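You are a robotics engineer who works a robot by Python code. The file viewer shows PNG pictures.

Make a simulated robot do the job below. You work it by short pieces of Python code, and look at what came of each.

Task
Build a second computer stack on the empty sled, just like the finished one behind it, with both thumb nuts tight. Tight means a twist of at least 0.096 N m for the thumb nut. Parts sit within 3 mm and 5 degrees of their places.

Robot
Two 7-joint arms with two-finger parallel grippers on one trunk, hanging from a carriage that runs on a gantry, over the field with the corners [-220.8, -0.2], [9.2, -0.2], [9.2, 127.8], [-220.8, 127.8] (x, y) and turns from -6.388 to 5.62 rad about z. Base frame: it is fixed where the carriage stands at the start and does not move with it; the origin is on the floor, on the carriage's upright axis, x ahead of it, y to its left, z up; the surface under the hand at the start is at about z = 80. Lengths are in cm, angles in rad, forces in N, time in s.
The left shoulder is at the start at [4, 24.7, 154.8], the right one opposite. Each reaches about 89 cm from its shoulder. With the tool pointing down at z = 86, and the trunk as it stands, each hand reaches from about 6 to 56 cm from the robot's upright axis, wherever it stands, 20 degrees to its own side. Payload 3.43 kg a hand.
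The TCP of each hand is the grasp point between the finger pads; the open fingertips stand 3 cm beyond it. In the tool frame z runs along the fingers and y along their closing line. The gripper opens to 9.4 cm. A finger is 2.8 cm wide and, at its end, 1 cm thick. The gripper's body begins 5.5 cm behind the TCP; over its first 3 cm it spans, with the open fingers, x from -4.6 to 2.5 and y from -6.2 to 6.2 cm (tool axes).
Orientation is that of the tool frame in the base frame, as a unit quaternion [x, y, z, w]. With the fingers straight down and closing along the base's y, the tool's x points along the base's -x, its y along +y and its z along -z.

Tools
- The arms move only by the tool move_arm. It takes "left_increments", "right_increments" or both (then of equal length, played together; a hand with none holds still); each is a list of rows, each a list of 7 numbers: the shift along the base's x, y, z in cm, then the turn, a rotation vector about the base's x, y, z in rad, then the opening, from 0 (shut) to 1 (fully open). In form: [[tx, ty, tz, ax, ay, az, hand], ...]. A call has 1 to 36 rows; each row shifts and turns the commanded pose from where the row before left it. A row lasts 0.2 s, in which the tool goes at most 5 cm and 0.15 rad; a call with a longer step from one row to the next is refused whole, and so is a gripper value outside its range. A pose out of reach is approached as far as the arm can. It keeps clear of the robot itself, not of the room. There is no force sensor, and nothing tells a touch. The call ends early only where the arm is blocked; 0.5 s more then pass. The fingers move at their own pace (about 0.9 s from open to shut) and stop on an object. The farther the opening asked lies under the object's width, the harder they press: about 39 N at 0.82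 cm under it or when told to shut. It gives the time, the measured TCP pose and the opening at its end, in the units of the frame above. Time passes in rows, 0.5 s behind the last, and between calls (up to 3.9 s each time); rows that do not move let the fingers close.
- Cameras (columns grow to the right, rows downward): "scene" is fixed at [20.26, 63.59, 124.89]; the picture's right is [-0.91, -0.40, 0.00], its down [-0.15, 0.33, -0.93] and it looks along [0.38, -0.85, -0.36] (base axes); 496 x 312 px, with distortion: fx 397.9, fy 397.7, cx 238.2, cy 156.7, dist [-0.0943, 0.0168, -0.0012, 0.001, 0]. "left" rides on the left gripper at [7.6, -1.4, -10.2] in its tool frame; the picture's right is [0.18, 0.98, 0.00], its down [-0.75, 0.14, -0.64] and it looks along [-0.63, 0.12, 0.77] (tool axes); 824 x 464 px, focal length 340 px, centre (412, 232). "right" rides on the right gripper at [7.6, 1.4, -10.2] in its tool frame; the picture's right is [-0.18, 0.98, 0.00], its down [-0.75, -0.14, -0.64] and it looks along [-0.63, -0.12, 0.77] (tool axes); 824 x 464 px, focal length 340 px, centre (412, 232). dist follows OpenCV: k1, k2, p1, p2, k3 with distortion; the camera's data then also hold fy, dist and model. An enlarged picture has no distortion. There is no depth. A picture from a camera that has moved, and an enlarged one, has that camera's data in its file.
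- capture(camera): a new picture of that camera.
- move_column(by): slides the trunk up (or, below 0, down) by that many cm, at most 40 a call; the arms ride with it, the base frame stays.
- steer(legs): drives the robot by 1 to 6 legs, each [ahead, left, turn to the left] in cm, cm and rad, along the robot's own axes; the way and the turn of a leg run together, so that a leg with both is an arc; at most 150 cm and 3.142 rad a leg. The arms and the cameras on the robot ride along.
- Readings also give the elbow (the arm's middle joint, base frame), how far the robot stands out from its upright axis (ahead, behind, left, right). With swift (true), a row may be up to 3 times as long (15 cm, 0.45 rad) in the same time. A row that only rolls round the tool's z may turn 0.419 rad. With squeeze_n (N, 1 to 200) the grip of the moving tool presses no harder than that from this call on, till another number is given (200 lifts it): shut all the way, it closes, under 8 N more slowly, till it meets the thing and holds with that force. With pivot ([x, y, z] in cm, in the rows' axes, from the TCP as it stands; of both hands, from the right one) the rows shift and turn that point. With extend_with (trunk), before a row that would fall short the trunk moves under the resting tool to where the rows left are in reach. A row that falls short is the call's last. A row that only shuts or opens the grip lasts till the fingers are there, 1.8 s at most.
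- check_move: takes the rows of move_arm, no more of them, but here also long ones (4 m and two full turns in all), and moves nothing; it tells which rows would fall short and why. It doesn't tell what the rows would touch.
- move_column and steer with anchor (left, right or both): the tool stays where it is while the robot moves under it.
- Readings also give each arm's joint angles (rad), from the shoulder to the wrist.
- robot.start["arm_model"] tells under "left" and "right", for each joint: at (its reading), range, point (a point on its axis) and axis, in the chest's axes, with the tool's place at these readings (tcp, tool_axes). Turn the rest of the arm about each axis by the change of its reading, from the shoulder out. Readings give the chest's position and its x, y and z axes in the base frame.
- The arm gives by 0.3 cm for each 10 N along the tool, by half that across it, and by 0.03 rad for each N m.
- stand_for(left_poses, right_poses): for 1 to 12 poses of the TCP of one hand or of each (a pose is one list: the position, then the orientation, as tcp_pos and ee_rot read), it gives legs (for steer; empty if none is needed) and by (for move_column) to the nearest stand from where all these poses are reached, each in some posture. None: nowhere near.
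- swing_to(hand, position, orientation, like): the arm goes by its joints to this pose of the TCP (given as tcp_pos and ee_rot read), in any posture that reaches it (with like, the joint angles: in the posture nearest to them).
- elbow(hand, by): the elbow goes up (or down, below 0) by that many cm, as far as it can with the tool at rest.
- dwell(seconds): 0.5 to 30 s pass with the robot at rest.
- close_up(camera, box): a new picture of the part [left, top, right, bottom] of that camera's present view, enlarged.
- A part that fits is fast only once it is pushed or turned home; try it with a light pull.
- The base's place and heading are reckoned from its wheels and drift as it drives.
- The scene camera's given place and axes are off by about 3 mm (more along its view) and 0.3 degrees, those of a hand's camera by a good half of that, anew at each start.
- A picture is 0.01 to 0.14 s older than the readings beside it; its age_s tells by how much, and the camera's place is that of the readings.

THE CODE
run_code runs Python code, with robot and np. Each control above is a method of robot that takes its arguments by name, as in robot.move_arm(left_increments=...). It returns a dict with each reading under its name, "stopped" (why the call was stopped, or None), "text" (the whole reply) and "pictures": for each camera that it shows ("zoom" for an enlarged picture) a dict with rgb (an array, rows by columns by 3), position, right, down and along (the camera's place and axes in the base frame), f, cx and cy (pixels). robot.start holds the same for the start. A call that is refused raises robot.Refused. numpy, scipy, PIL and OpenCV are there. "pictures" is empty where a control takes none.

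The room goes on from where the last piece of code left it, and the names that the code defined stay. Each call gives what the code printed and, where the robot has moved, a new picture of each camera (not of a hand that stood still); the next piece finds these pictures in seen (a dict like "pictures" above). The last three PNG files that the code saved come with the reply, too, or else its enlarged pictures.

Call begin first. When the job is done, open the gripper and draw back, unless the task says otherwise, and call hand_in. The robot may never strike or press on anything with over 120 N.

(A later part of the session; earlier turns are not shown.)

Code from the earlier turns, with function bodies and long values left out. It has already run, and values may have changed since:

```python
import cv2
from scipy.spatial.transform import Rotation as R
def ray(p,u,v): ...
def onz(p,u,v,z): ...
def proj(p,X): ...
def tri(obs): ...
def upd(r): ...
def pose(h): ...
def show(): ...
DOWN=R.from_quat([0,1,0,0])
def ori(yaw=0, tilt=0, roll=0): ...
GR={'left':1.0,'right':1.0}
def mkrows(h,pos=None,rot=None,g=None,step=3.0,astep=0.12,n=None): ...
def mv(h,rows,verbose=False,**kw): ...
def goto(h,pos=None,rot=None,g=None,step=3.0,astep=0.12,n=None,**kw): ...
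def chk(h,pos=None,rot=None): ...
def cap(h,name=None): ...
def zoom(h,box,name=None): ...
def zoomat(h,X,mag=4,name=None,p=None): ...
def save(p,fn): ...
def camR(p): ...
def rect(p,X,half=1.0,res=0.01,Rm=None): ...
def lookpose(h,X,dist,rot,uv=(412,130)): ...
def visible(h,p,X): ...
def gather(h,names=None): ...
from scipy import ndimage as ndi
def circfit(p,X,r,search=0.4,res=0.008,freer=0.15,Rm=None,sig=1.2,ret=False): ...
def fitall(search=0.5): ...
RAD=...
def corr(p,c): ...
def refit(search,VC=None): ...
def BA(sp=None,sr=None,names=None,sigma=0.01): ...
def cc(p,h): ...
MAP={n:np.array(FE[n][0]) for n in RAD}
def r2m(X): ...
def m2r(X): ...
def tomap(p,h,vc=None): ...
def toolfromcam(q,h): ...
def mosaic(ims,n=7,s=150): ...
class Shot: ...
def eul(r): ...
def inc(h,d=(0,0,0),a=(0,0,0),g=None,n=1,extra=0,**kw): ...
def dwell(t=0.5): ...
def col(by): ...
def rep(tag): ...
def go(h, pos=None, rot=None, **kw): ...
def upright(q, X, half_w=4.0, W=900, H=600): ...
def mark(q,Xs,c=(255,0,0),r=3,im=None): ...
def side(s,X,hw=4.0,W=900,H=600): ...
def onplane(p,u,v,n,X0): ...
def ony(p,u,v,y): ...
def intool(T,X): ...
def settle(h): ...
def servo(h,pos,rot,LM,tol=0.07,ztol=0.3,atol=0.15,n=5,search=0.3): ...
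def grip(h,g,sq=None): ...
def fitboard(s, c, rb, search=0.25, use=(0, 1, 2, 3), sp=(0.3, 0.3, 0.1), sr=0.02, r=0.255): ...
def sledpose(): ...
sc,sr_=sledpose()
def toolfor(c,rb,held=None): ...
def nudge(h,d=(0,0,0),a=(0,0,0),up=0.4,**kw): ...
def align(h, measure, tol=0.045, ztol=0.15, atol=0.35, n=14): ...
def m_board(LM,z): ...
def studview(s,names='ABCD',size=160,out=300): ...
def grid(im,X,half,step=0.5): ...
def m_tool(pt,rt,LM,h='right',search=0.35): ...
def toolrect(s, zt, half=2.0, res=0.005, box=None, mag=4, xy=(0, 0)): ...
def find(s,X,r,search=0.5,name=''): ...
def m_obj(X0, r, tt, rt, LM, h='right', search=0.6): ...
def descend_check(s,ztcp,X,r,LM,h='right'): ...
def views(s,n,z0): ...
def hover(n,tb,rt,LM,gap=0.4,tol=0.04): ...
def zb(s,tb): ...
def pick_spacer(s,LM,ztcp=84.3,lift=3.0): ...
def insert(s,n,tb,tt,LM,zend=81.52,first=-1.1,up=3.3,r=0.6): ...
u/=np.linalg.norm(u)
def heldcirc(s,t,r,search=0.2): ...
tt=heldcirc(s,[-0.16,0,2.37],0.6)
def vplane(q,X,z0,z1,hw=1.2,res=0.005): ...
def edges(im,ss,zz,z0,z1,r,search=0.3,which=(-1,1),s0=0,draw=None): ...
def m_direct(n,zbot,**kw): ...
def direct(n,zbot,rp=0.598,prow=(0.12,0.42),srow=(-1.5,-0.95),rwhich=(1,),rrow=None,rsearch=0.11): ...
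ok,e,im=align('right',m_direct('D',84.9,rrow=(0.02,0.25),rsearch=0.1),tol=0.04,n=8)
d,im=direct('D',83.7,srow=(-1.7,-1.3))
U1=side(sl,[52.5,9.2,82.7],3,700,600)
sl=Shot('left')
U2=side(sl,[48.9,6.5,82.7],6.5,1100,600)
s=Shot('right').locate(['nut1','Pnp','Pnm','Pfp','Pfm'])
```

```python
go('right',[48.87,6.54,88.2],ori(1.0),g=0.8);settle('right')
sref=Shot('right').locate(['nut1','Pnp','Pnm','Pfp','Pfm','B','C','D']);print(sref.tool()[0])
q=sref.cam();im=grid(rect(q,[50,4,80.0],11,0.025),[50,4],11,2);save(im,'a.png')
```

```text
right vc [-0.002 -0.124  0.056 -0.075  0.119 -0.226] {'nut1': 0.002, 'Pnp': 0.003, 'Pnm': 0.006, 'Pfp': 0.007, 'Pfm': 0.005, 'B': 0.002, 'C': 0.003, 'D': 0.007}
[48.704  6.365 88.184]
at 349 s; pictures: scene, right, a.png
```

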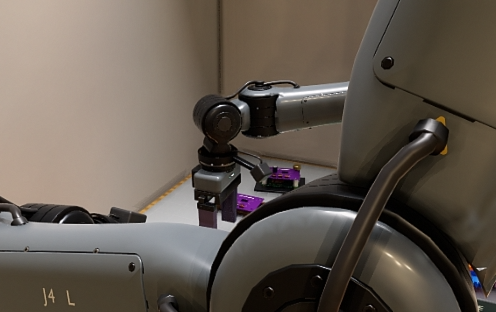

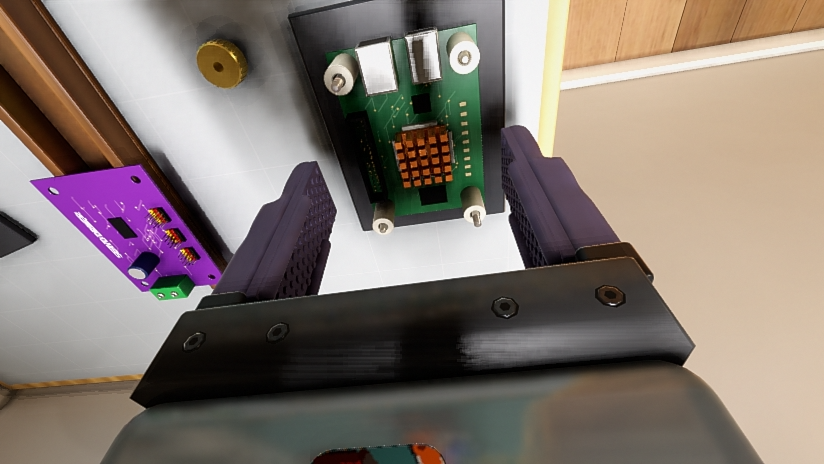

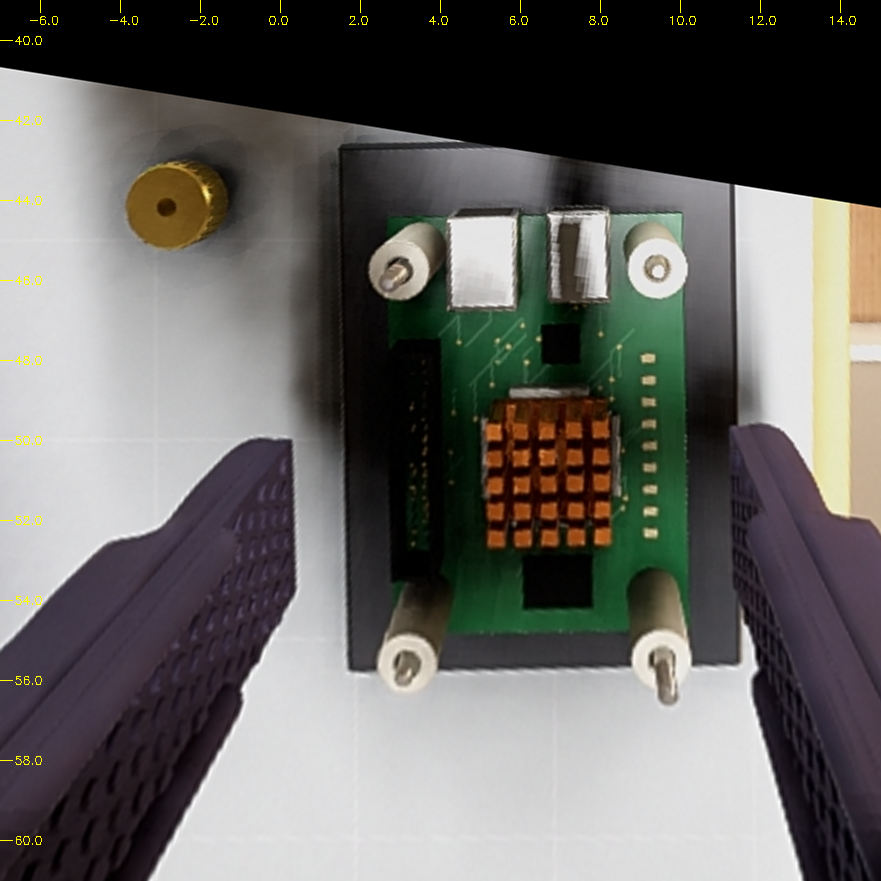

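```python
TPL={}
def hp(im):
    L=np.log(im.astype(np.float32).mean(2)+10);return np.hypot(ndi.gaussian_filter(L,1.5,order=(1,0)),ndi.gaussian_filter(L,1.5,order=(0,1))).astype(np.float32)
def addtpl(s,name,X,half=0.35):
    z=s.cam(s.zoom(X,5));im=rect(z,X,half,0.007);TPL[name]=(hp(im),half,im);MAP[name]=np.array(X,float);RAD[name]=name;return im
_circ=Shot.circ
def circ2(s,X,r,search=0.2,name='',mag=5,**kw):
    if not isinstance(r,str): return _circ(s,X,r,search,name,mag,**kw)
    t,half,_=TPL[r];z=s.zoom(X,mag);p=s.cam(z);m=int(np.ceil(search/0.007));im=rect(p,X,half+m*0.007,0.007)
    Rr=cv2.matchTemplate(hp(im),t,cv2.TM_CCOEFF_NORMED);i,j=np.unravel_index(Rr.argmax(),Rr.shape)
    Xn=np.array(X)+[(i-m)*0.007,(j-m)*0.007,0];v=im.copy();c=t.shape[0]//2;cv2.drawMarker(v,(int(j+c),int(i+c)),(255,0,0),cv2.MARKER_CROSS,15,1)
    v=cv2.resize(v,(150,150));cv2.putText(v,f'{name} {Rr.max():.2f}',(1,12),0,0.4,(0,255,255),1);s.vis.append(v)
    return dict(X=Xn,r=0,score=Rr.max(),uv=proj(p,Xn)[0],p=p,z=z)
Shot.circ=circ2
def camz(X,z): 
    o=q['position'];X=np.array(X,float);return o+(X-o)*(z-o[2])/(X[2]-o[2])
ims=[addtpl(sref,'sc1',camz([42.62,1.5,80],80.3)+[0.12,0,0],0.28),addtpl(sref,'gA',camz([44.3,2.7,80],81.46),0.21),addtpl(sref,'gB',camz([44.28,10.03,80],81.46),0.21),addtpl(sref,'fin',onz(q,37,238,80.4),0.56)]
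save(mosaic(ims,4,300),'a.png')
Pc=(MAP['Pnp']+MAP['Pnm']+MAP['Pfp']+MAP['Pfm'])/4;Pyaw=np.degrees(np.arctan2(u[1],u[0]));print(Pc,Pyaw)
inc('right',(0,0,1.0),g=0.9)
go('right',[Pc[0],Pc[1],89.3],ori(Pyaw));go('right',[Pc[0],Pc[1],87.8],ori(Pyaw));settle('right')
ok,e,s=align('right',m_tool([Pc[0],Pc[1],87.8],ori(Pyaw),['Pnp','Pnm','Pfp','Pfm']),tol=0.08,ztol=0.3,atol=0.35);print(ok,s.err);save(mosaic(s.vis),'m.png')
```

```text
[ 52.477 -11.805  82.172] -0.33148947425417125
 align 0 [-0.065 -0.096  0.056] [ 0.153 -0.144  0.079]
{'Pnp': 0.003, 'Pnm': 0.023, 'Pfp': 0.003, 'Pfm': 0.006}
 align 1 [-0.159 -0.021 -0.039] [0.079 0.418 0.096]
{'Pnp': 0.002, 'Pnm': 0.029, 'Pfp': 0.001, 'Pfm': 0.004}
 align 2 [-0.012  0.066 -0.144] [ 0.123 -0.063  0.118]
True {'Pnp': 0.002, 'Pnm': 0.029, 'Pfp': 0.001, 'Pfm': 0.004}
at 356 s; pictures: scene, right, a.png, m.png
```

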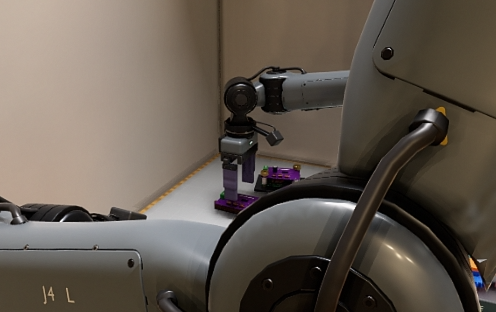

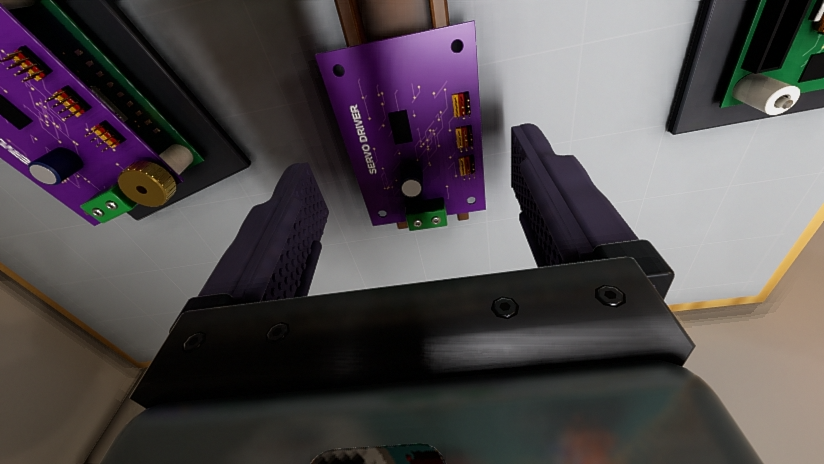

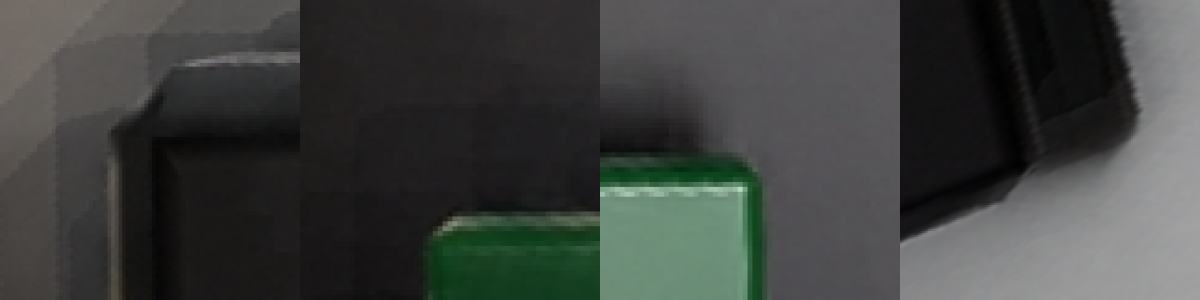

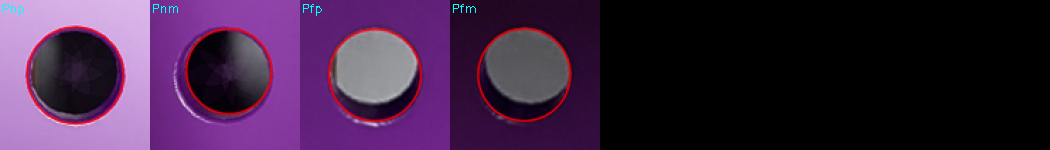

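```python
col(84.55-s.tool()[0][2]);dwell()
s=Shot('right').locate(['Pnp','Pnm','Pfp','Pfm']);T0=s.tool();print(T0[0],eul(T0[1]));v=s.vis
assert np.median(list(s.err.values()))<0.015 and np.linalg.norm(T0[0][:2]-Pc[:2])<0.2
grip('right',0.76,15);grip('right',0.0,15)
col(3.3);dwell()
s=Shot('right');T=s.tool();t0=intool(T0,Pc);t0[1]=-0.02
c,rb=fitboard(s,T[0]+T[1].apply(t0),T[1]*T0[1].inv()*R.from_euler('z',Pyaw,degrees=True),sp=(0.2,0.2,0.04),sr=0.004)
HELD=(intool(T,c),T[1].inv()*rb);print(t0,HELD[0],(DOWN*HELD[1]).as_rotvec(degrees=True));save(mosaic(v+s.vis,8),'m.png')
for n in('Pnp','Pnm','Pfp','Pfm'): MAP.pop(n)
```

```text
right vc [-0.069 -0.086  0.018  0.027 -0.047  0.017] {'Pnp': 0.006, 'Pnm': 0.007, 'Pfp': 0.002, 'Pfm': 0.003}
[ 52.506 -11.828  84.529] [-0.18   0.055 -0.486]
width 7.33
width 6.73
board fit res [0.01  0.011 0.003 0.007]
[ 0.027 -0.02   2.357] [ 0.039 -0.021  2.351] [ 0.141 -0.119  0.206]
at 363 s; pictures: scene, right, m.png
```

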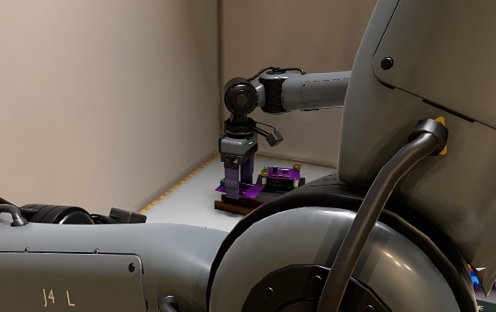

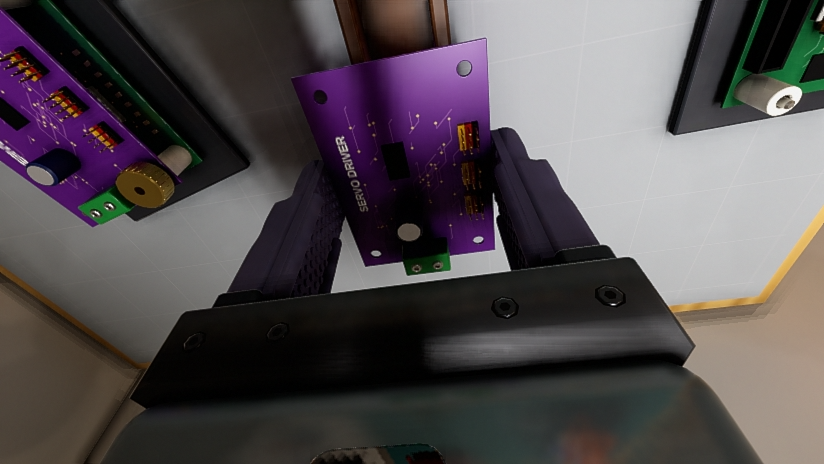

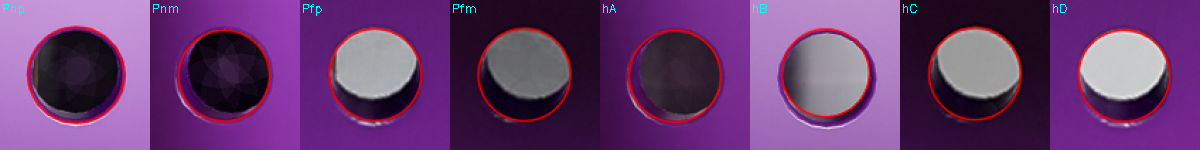

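```python
HELD=(np.array([0.03,-0.02,2.355]),DOWN.inv()*R.from_euler('z',0.16,degrees=True))
inc('right',(0,0,1.3))
pt,rt=toolfor([sc[0],sc[1],86.6],sr_);go('right',pt,rt,step=2.5);settle('right')
pt,rt=toolfor([sc[0],sc[1],85.3],sr_);go('right',pt,rt);settle('right')
LMp=['nut1','sc1','gA','gB','fin']
ok,e,s=align('right',m_board(LMp,85.0),tol=0.04);print(ok,s.err);v=s.vis
save(np.vstack([studview(s),mosaic(v,8,150)]),'m.png')
sl=Shot('left');U=side(sl,[48.9,6.5,84],6,1200,600);save(U,'a.png')
```

```text
align 0 [ 0.097 -0.015 -0.124] [ 0.483 -0.021 -0.006]
 align 1 [ 0.017 -0.072  0.044] [ 0.427  0.036 -0.007]
 align 2 [-0.014 -0.043  0.05 ] [-0.057 -0.169 -0.009]
{'nut1': 0.002, 'sc1': 0.012, 'gA': 0.001, 'gB': 0.023, 'fin': 0.002}
 align 3 [ 0.061 -0.006  0.094] [-0.034 -0.168 -0.008]
 align 4 [-0.047 -0.093  0.077] [-0.053 -0.236 -0.007]
 align 5 [-0.057 -0.058  0.175] [ 0.114  0.253 -0.027]
 align 6 [-0.083 -0.048 -0.064] [ 0.143  0.268 -0.015]
 align 7 [ 0.    -0.007 -0.039] [ 0.126  0.262 -0.019]
True {'nut1': 0.003, 'sc1': 0.008, 'gA': 0.006, 'gB': 0.005, 'fin': 0.002}
at 377 s; pictures: scene, right, m.png, a.png
```

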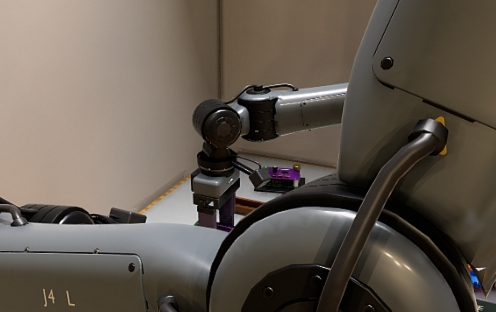

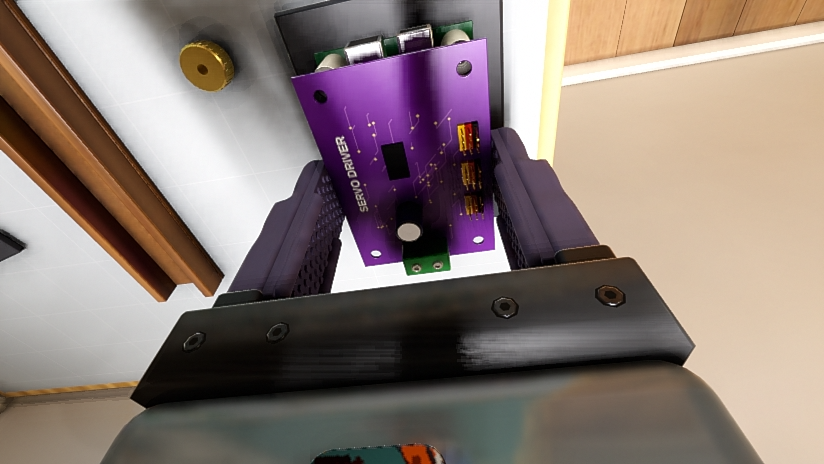

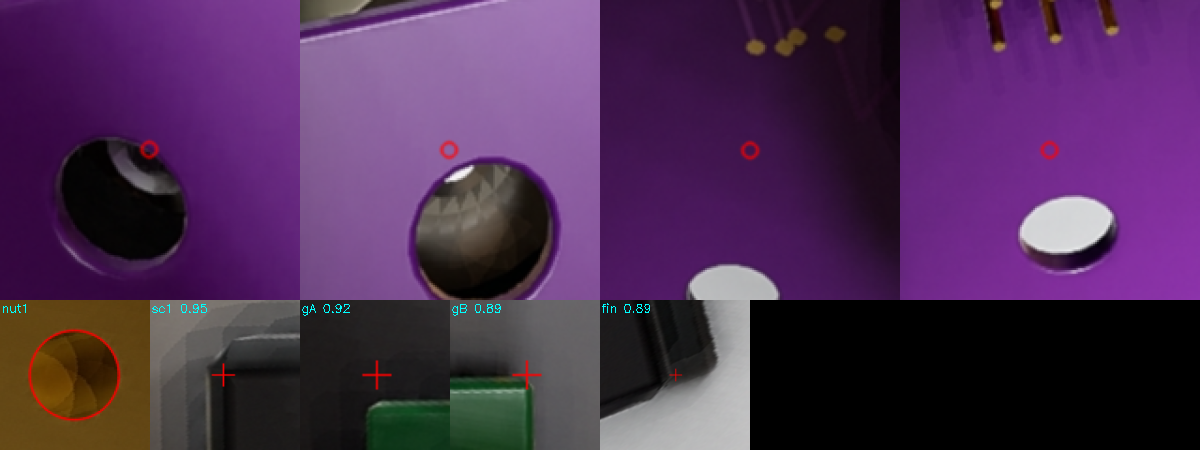

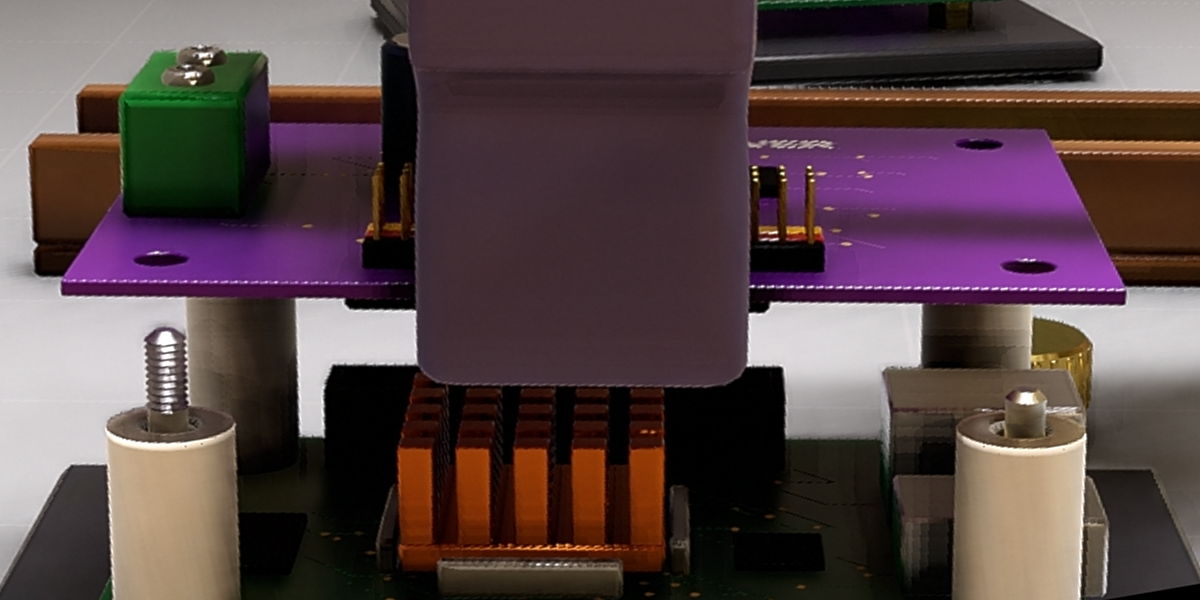

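```python
col(-0.62);dwell()
s=Shot('right').locate(LMp);T=s.tool();print(T[0]+T[1].apply(HELD[0])-[sc[0],sc[1],0]);save(studview(s),'m.png')
sl=Shot('left');U=side(sl,[48.9,6.5,83.5],6,1200,600);save(U,'a.png')
```

```text
right vc [ 0.019 -0.032 -0.002 -0.103  0.02  -0.225] {'nut1': 0.002, 'sc1': 0.007, 'gA': 0.006, 'gB': 0.002, 'fin': 0.002}
[ 0.057  0.007 84.394]
at 378 s; pictures: scene, right, left, m.png, a.png
```

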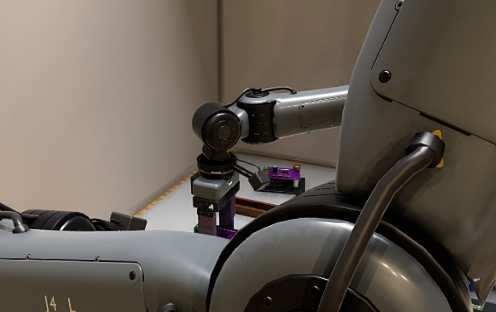

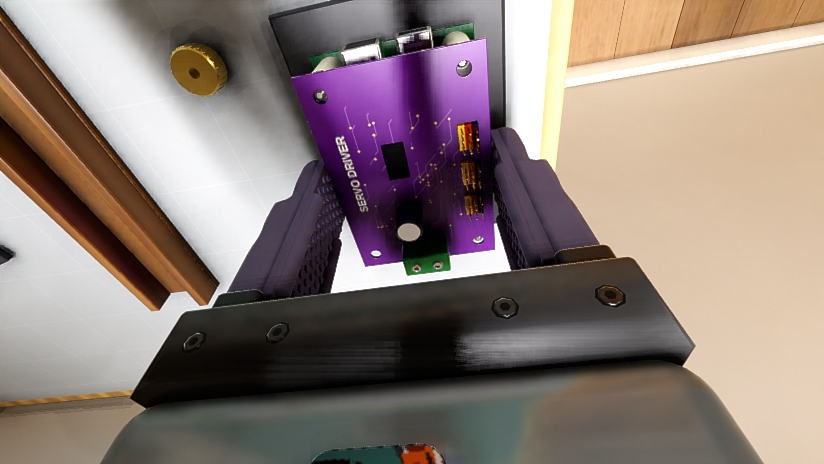

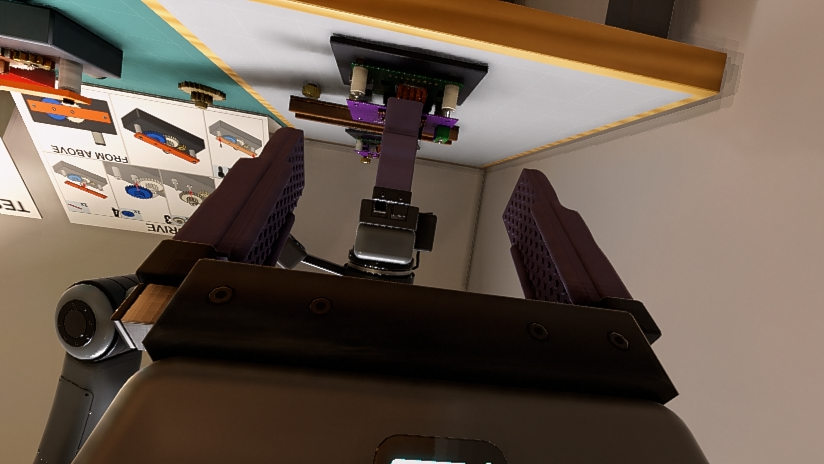

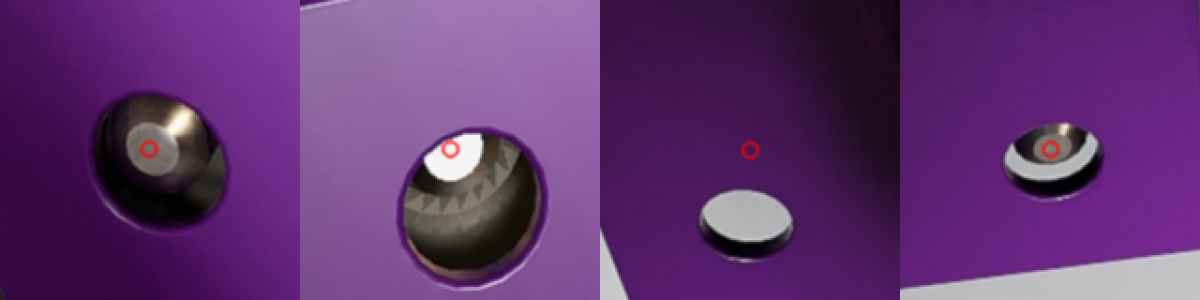

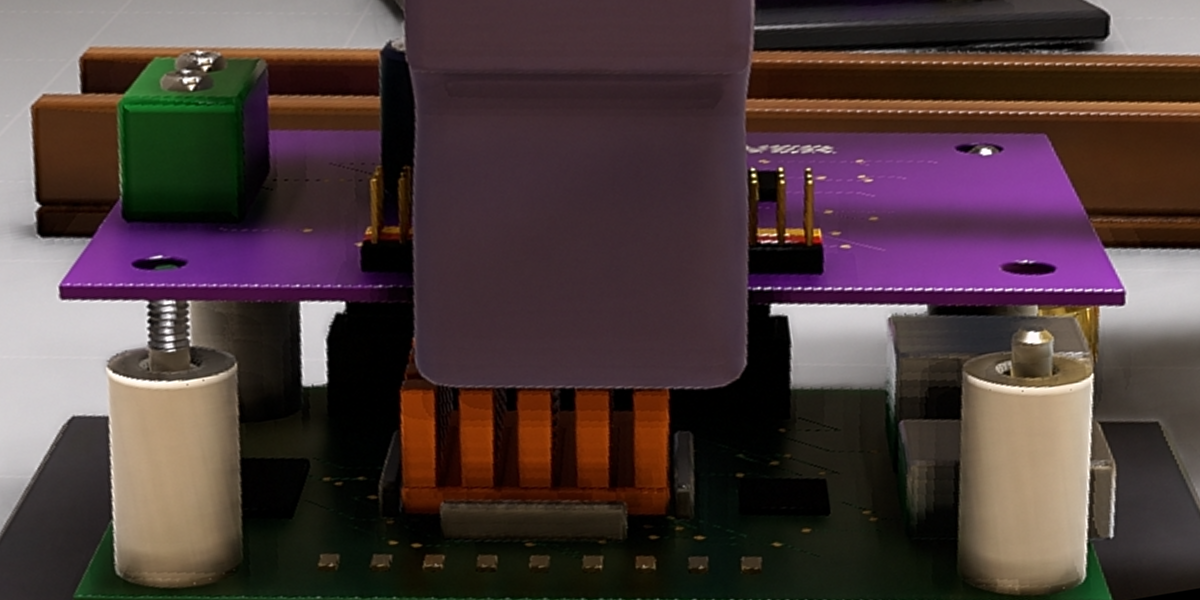

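```python
def boardstate(tag=''):
    s=Shot('right').locate(LMp,verbose=False);T=s.tool();print(tag,'held-pred',T[0]+T[1].apply(HELD[0])-[sc[0],sc[1],0],eul(T[1]),s.err)
    sl=Shot('left');U=side(sl,[48.9,6.5,83.5],6,1200,600);return s,U
col(-0.4);dwell();s,U=boardstate();save(studview(s),'m.png');save(U,'a.png')
```

```text
held-pred [ 0.045 -0.01  83.999] [ 0.402 -0.064  0.865] {'nut1': 0.007, 'sc1': 0.011, 'gA': 0.002, 'gB': 0.002}
at 379 s; pictures: scene, right, left, m.png, a.png
```

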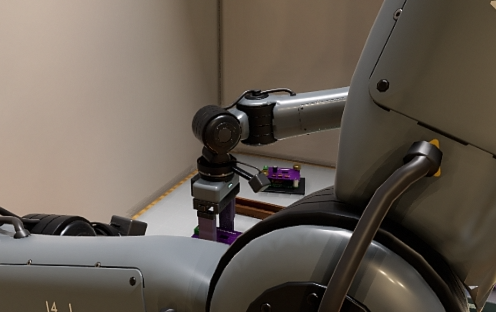

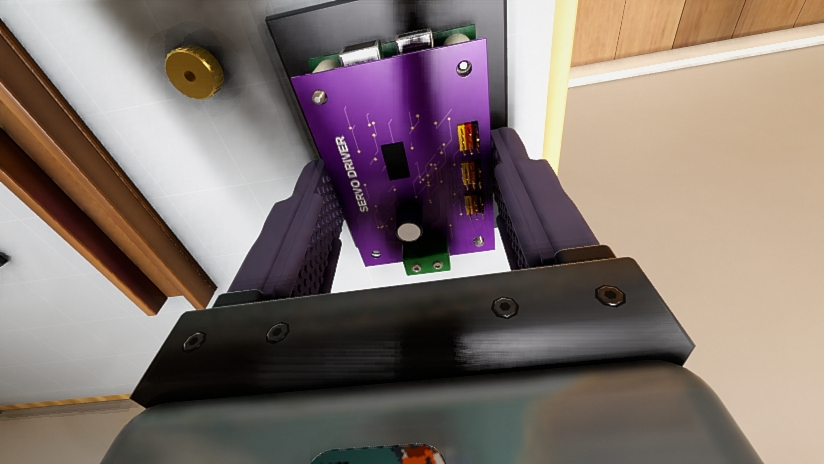

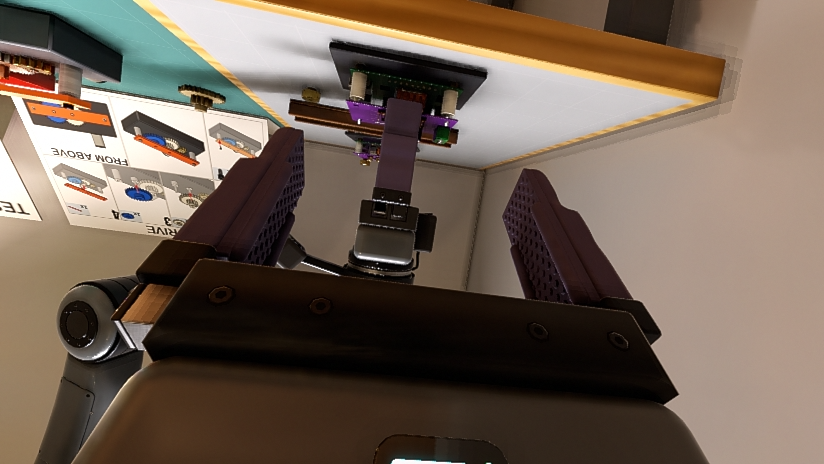

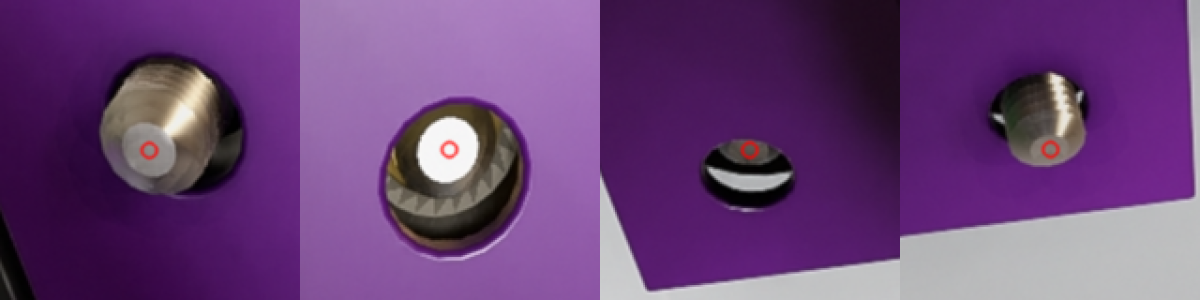

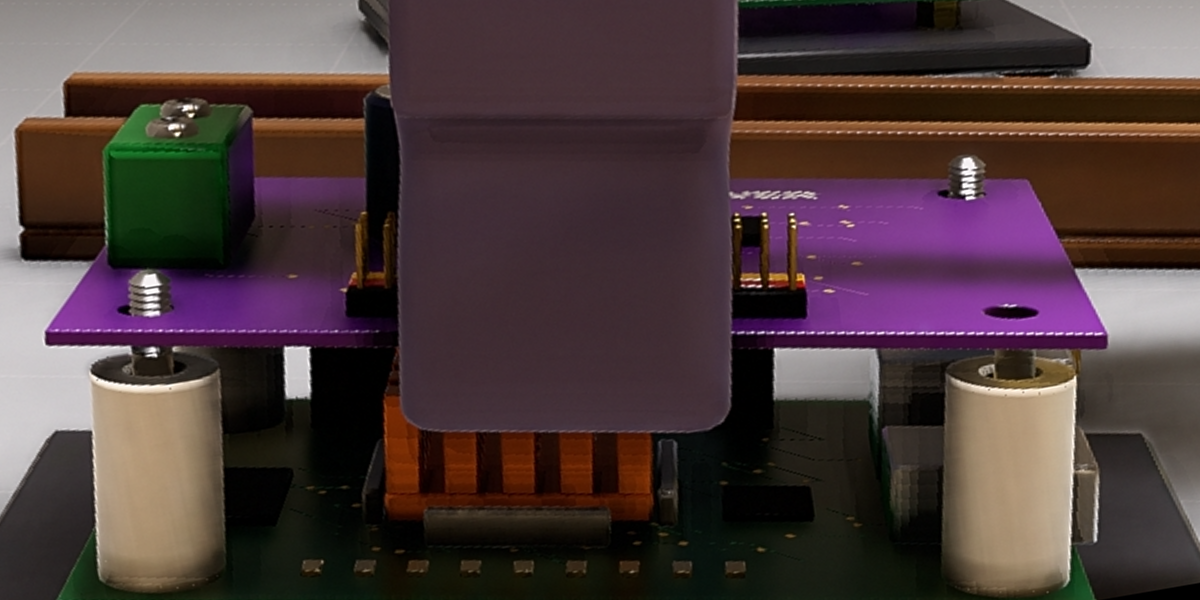

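```python
col(-0.4);dwell();s,U=boardstate();save(studview(s),'m.png');save(U,'a.png')
```

```text
held-pred [ 0.051 -0.022 83.644] [0.292 0.188 0.922] {'nut1': 0.003, 'sc1': 0.019, 'gA': 0.006, 'gB': 0.006}
at 381 s; pictures: scene, right, left, m.png, a.png
```

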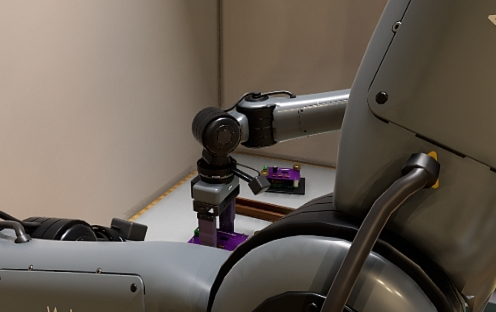

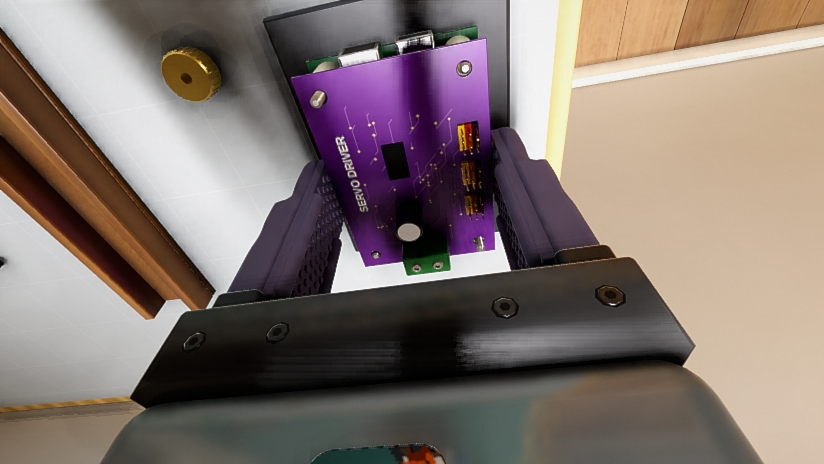

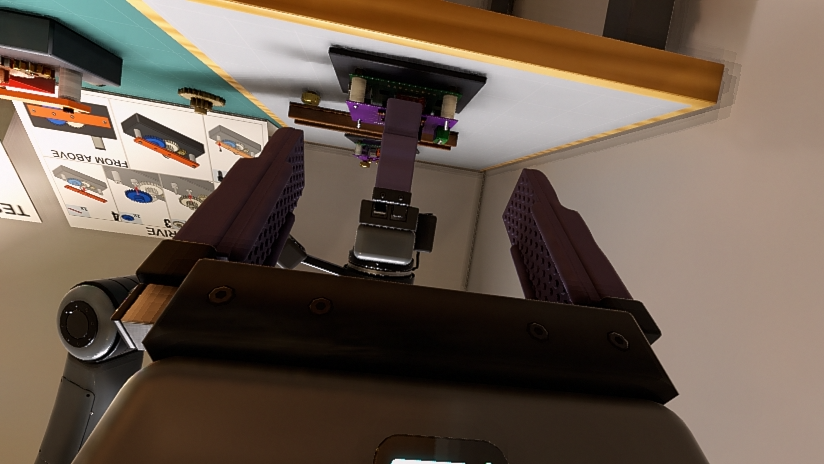

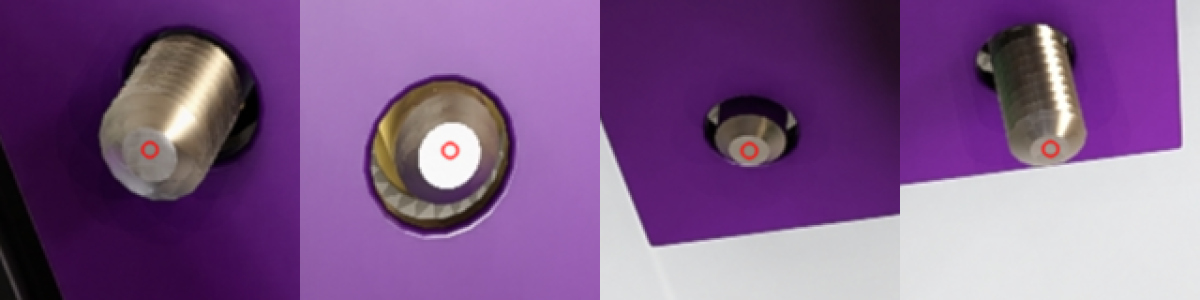

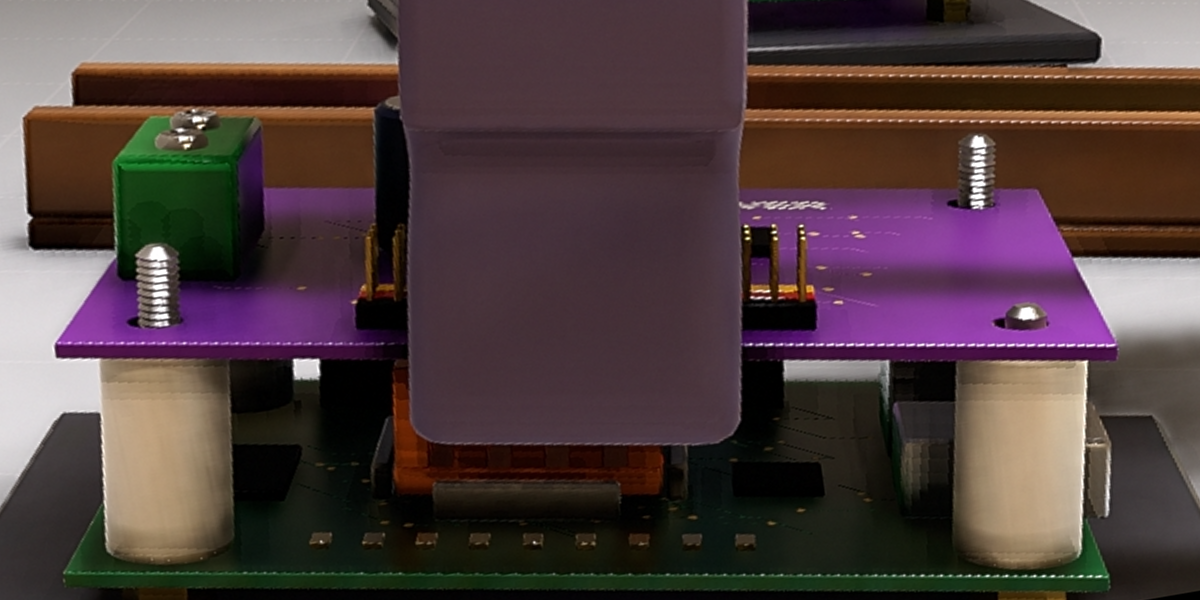

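```python
col(-0.33);dwell();s,U1=boardstate('pressed')
col(0.3);dwell();grip('right',0.85);col(3.0);dwell()
s=Shot('right').locate(['nut1','sc1','gA','gB','B','C','D']);T=s.tool();print(T[0])
c,rb=fitboard(s,np.array([sc[0],sc[1],83.62]),sr_,search=0.12);print(c-[sc[0],sc[1],0],rb.as_rotvec(degrees=True));save(mosaic(s.vis),'m.png')
sl=Shot('left');U=side(sl,[48.9,6.5,83.0],6,1200,600);save(np.vstack([U1['rgb'],U['rgb']]),'a.png');show()
```

```text
pressed held-pred [ 0.058 -0.011 83.617] [0.176 0.219 0.96 ] {'nut1': 0.0, 'sc1': 0.023, 'gA': 0.003, 'gB': 0.002}
width 8.02
right vc [ 0.083 -0.116  0.016  0.102  0.137 -0.131] {'nut1': 0.005, 'gA': 0.006, 'gB': 0.002, 'B': 0.003, 'C': 0.004, 'D': 0.013}
[48.968  6.543 88.951]
board fit res [0.008 0.01  0.003 0.008]
[ 0.069 -0.006 83.598] [-0.179 -0.1    0.994]
left [49.1  26.26 94.92] z [ 0.003 -0.818 -0.575] y [1.    0.003 0.002] w 9.38 elb [21.26, 49.21, 115.28] q [0.178, 0.243, -0.11, 1.243, -1.443, -0.339, -0.164]
right [48.94  6.45 89.11] z [-0.     0.002 -1.   ] y [-0.014  1.     0.002] w 8.02 elb [17.09, -7.42, 113.92] q [0.054, 0.023, -0.318, 1.452, -0.494, -1.487, 0.791]
t 386.2 chest [8.21, 16.81, 147.56] base [8.47, 16.71, -0.005]
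at 386 s; pictures: scene, right, left, m.png, a.png
```

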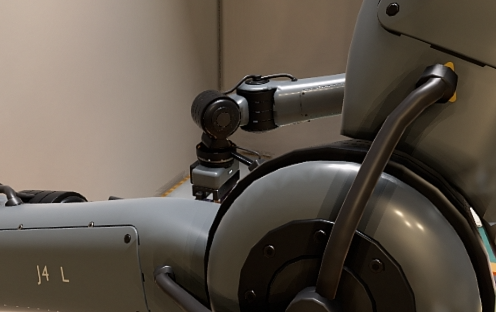

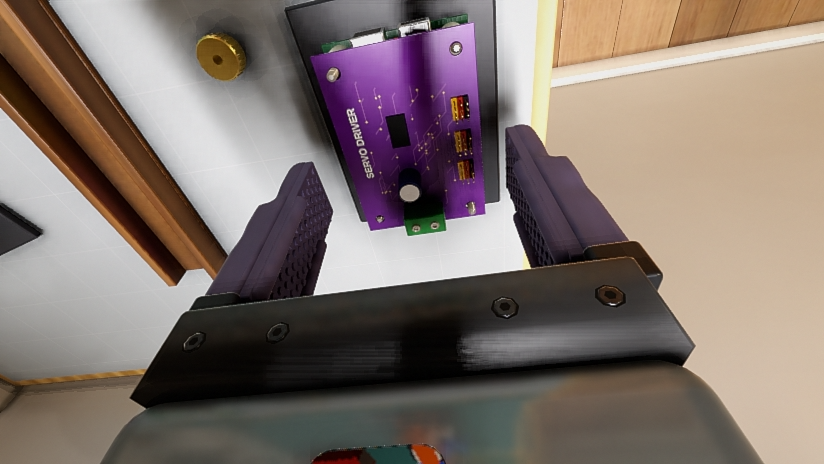

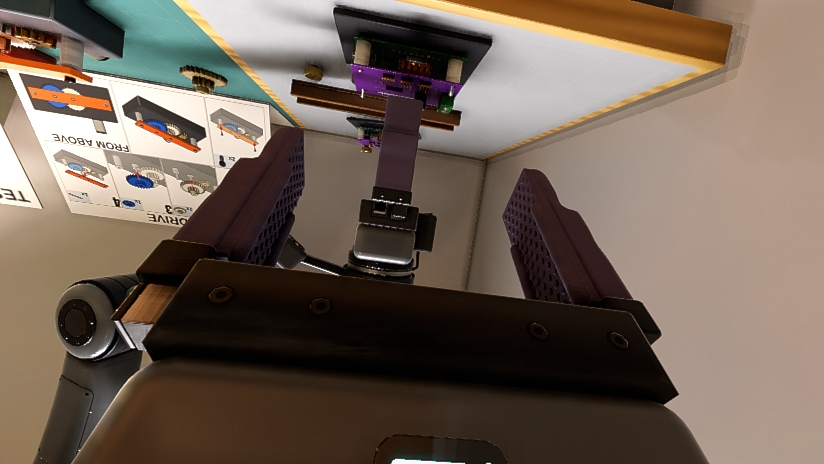

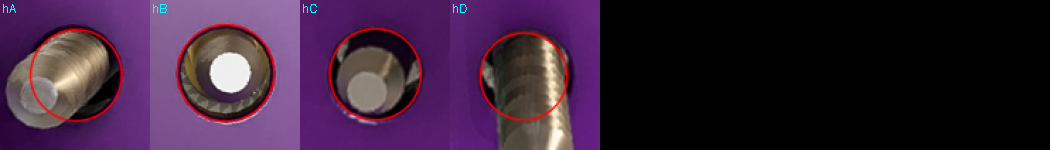

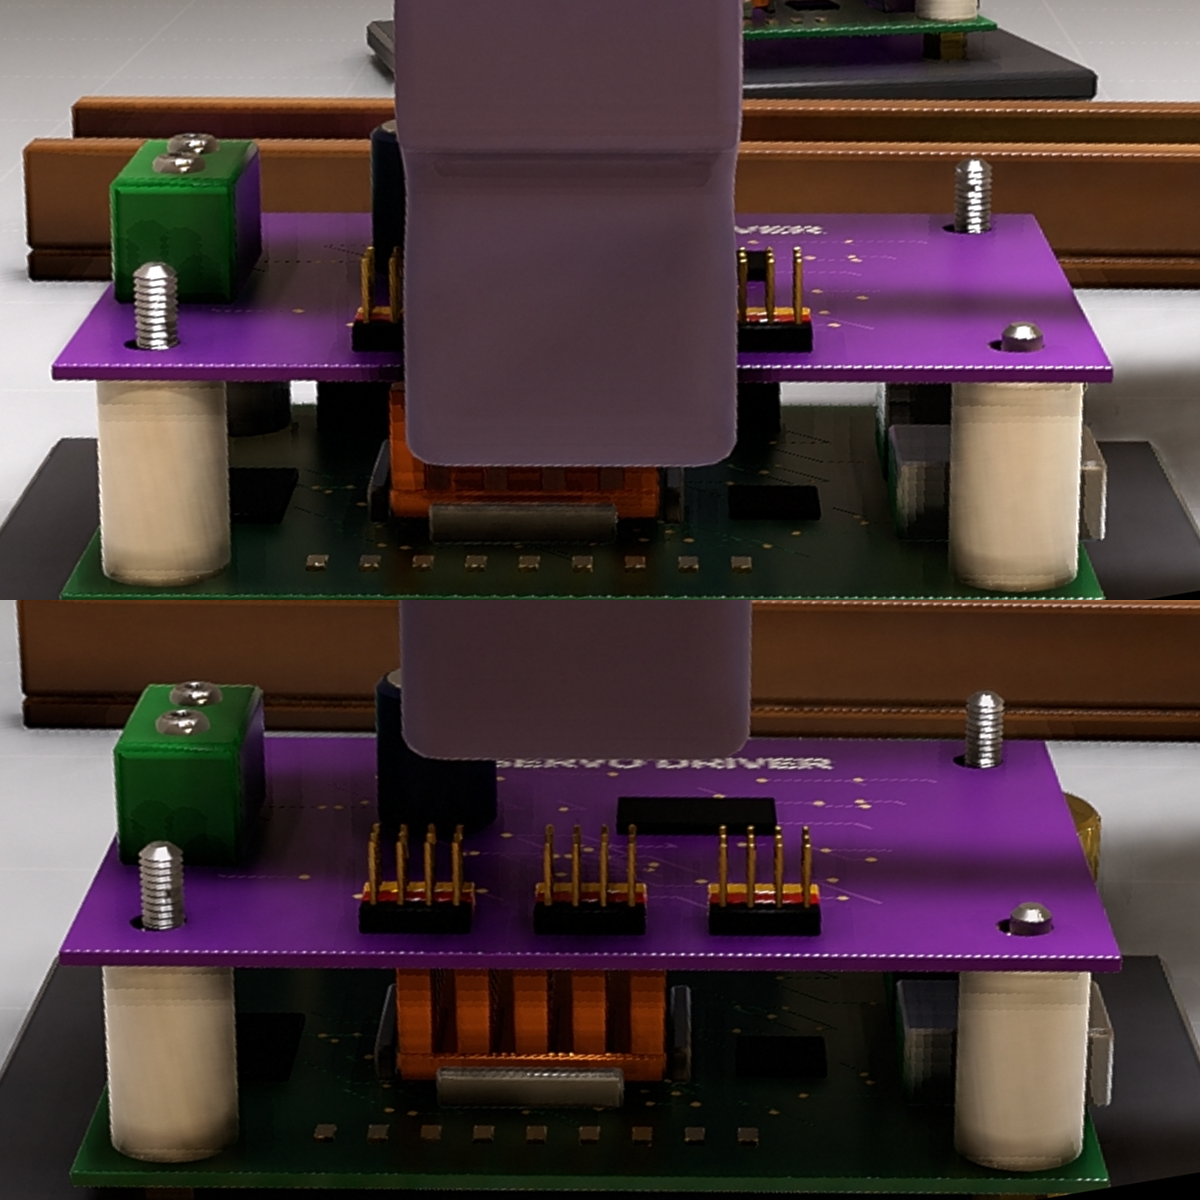

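```python
sP=s
zP=s.cam(s.zoom([51.5,7.5,84],3.2,reuse=False));save(zP,'a.png')
sl=Shot('left');UP=side(sl,[51.5,8,84.2],3.2,1200,700);save(mark(UP,[MAP['D'],MAP['C']]),'b.png')
im=grid(rect(s.cam(s.zoom([48.9,6.5,83.6],2.2,reuse=False)),[48.9,6.5,83.6],5.5,0.011),[48.9,6.5],5.5,1);save(im,'c.png')
```

```text
at 386 s; pictures: a.png, b.png, c.png
```

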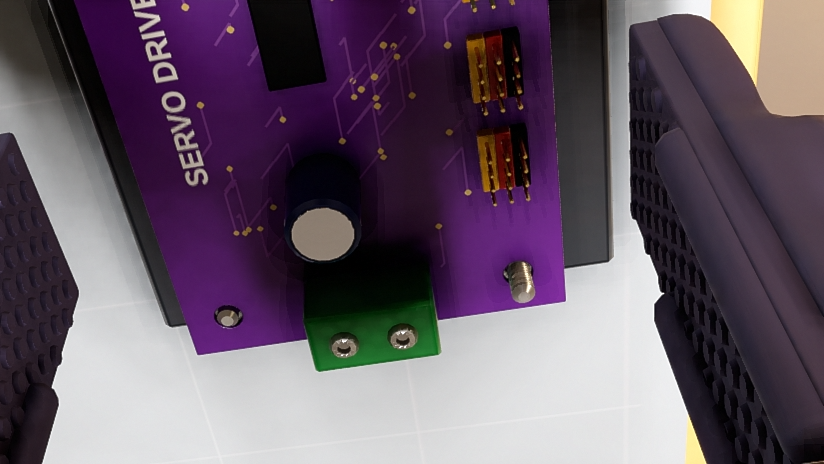

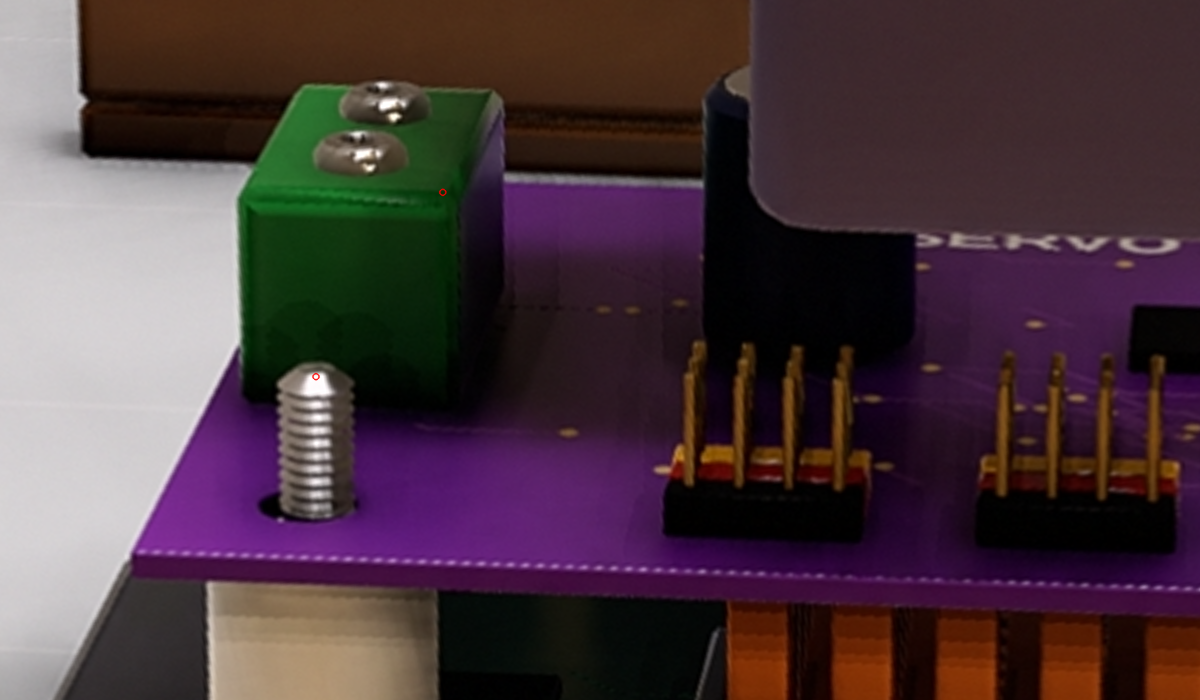

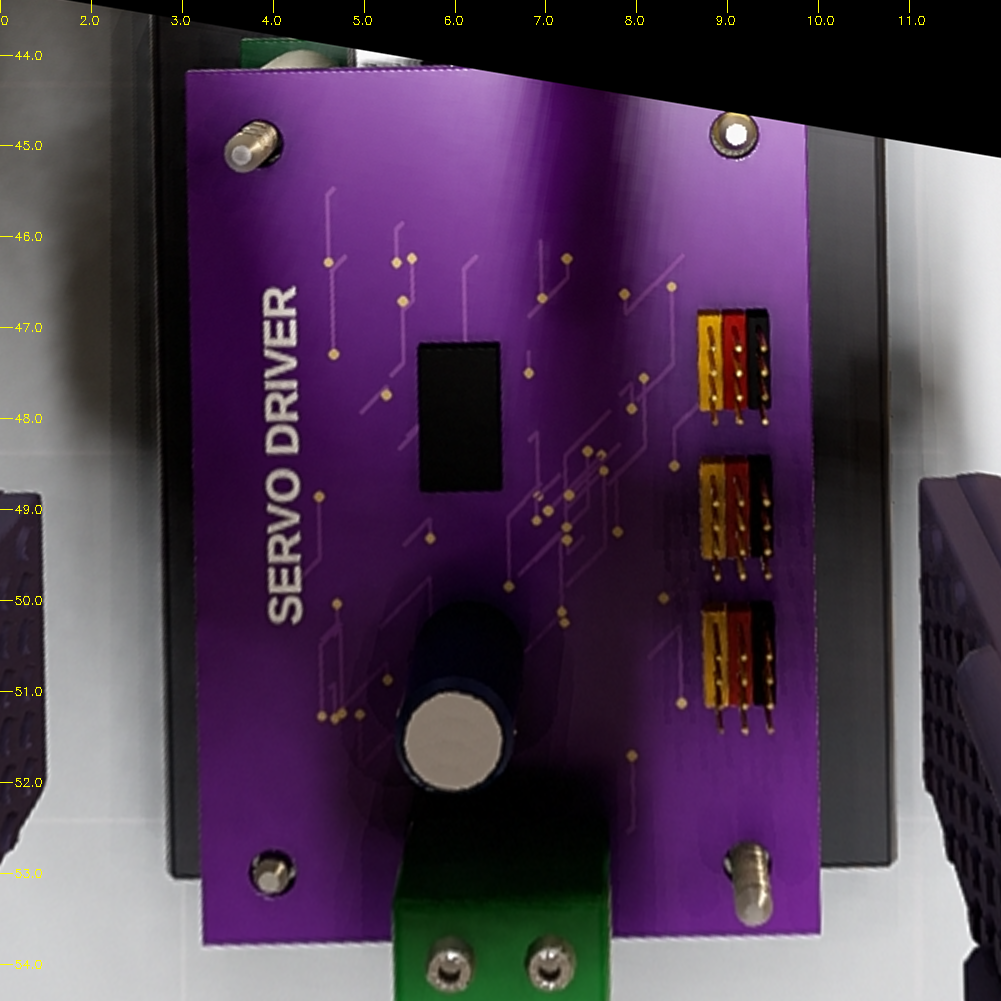

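```python
print('block corner',tri([(zP,440,352),(UP,243,197)]),'screw',tri([(zP,403,338),(UP,359,140)]),'pin',tri([(zP,528,198),(UP,690,376)]),'D',tri([(zP,523,296),(UP,316,368)]),'cap',tri([(zP,324,236),(UP,815,85)]),sep='\n')
print(ony(UP,460,205,7.68),ony(UP,460,405,7.68),ony(UP,243,402,7.68))
r=upd(robot.move_arm(right_increments=[[0,0,0,0,0,0,GR['right']]]));print(r['text'])
```

```text
block corner
(array([53.448,  7.693, 84.868]), array([0.032, 0.032]))
screw
(array([52.903,  7.116, 85.038]), array([0.035, 0.035]))
pin
(array([50.849,  9.369, 84.515]), array([0.028, 0.028]))
D
(array([52.815,  9.197, 84.426]), array([0.022, 0.022]))
cap
(array([50.526,  6.185, 85.198]), array([0.009, 0.009]))
[52.295  7.68  84.883] [52.303  7.68  83.751] [53.496  7.68  83.72 ]
clock: 386.4
left_tcp_pos: [49.1, 26.26, 94.92]
left_ee_rot: [0.627, 0.628, -0.325, 0.327]
left_width: 9.38
left_joint angles: [0.178, 0.243, -0.11, 1.243, -1.443, -0.339, -0.164]
left_elbow: [21.26, 49.21, 115.28]
right_tcp_pos: [48.94, 6.45, 89.11]
right_ee_rot: [-0.007, 1.0, 0.001, 0.0]
right_width: 8.02
right_joint angles: [0.054, 0.023, -0.318, 1.452, -0.494, -1.487, 0.791]
right_elbow: [17.09, -7.42, 113.92]
right joints allow a turn about the tool's z of: [2.967, -5.934]
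trunk travel left (down, up): [-70.9, 7.2]
robot x, y, heading: [8.47, 16.71, -0.005]
stands out: [47.1, 9.4, 38.6, 30.9]
chest position: [8.21, 16.81, 147.56]
chest axes: [[1.0, -0.0027, 0.0], [0.0027, 1.0, 0.0], [0.0, 0.0, 1.0]]
at 386 s; pictures: scene
```

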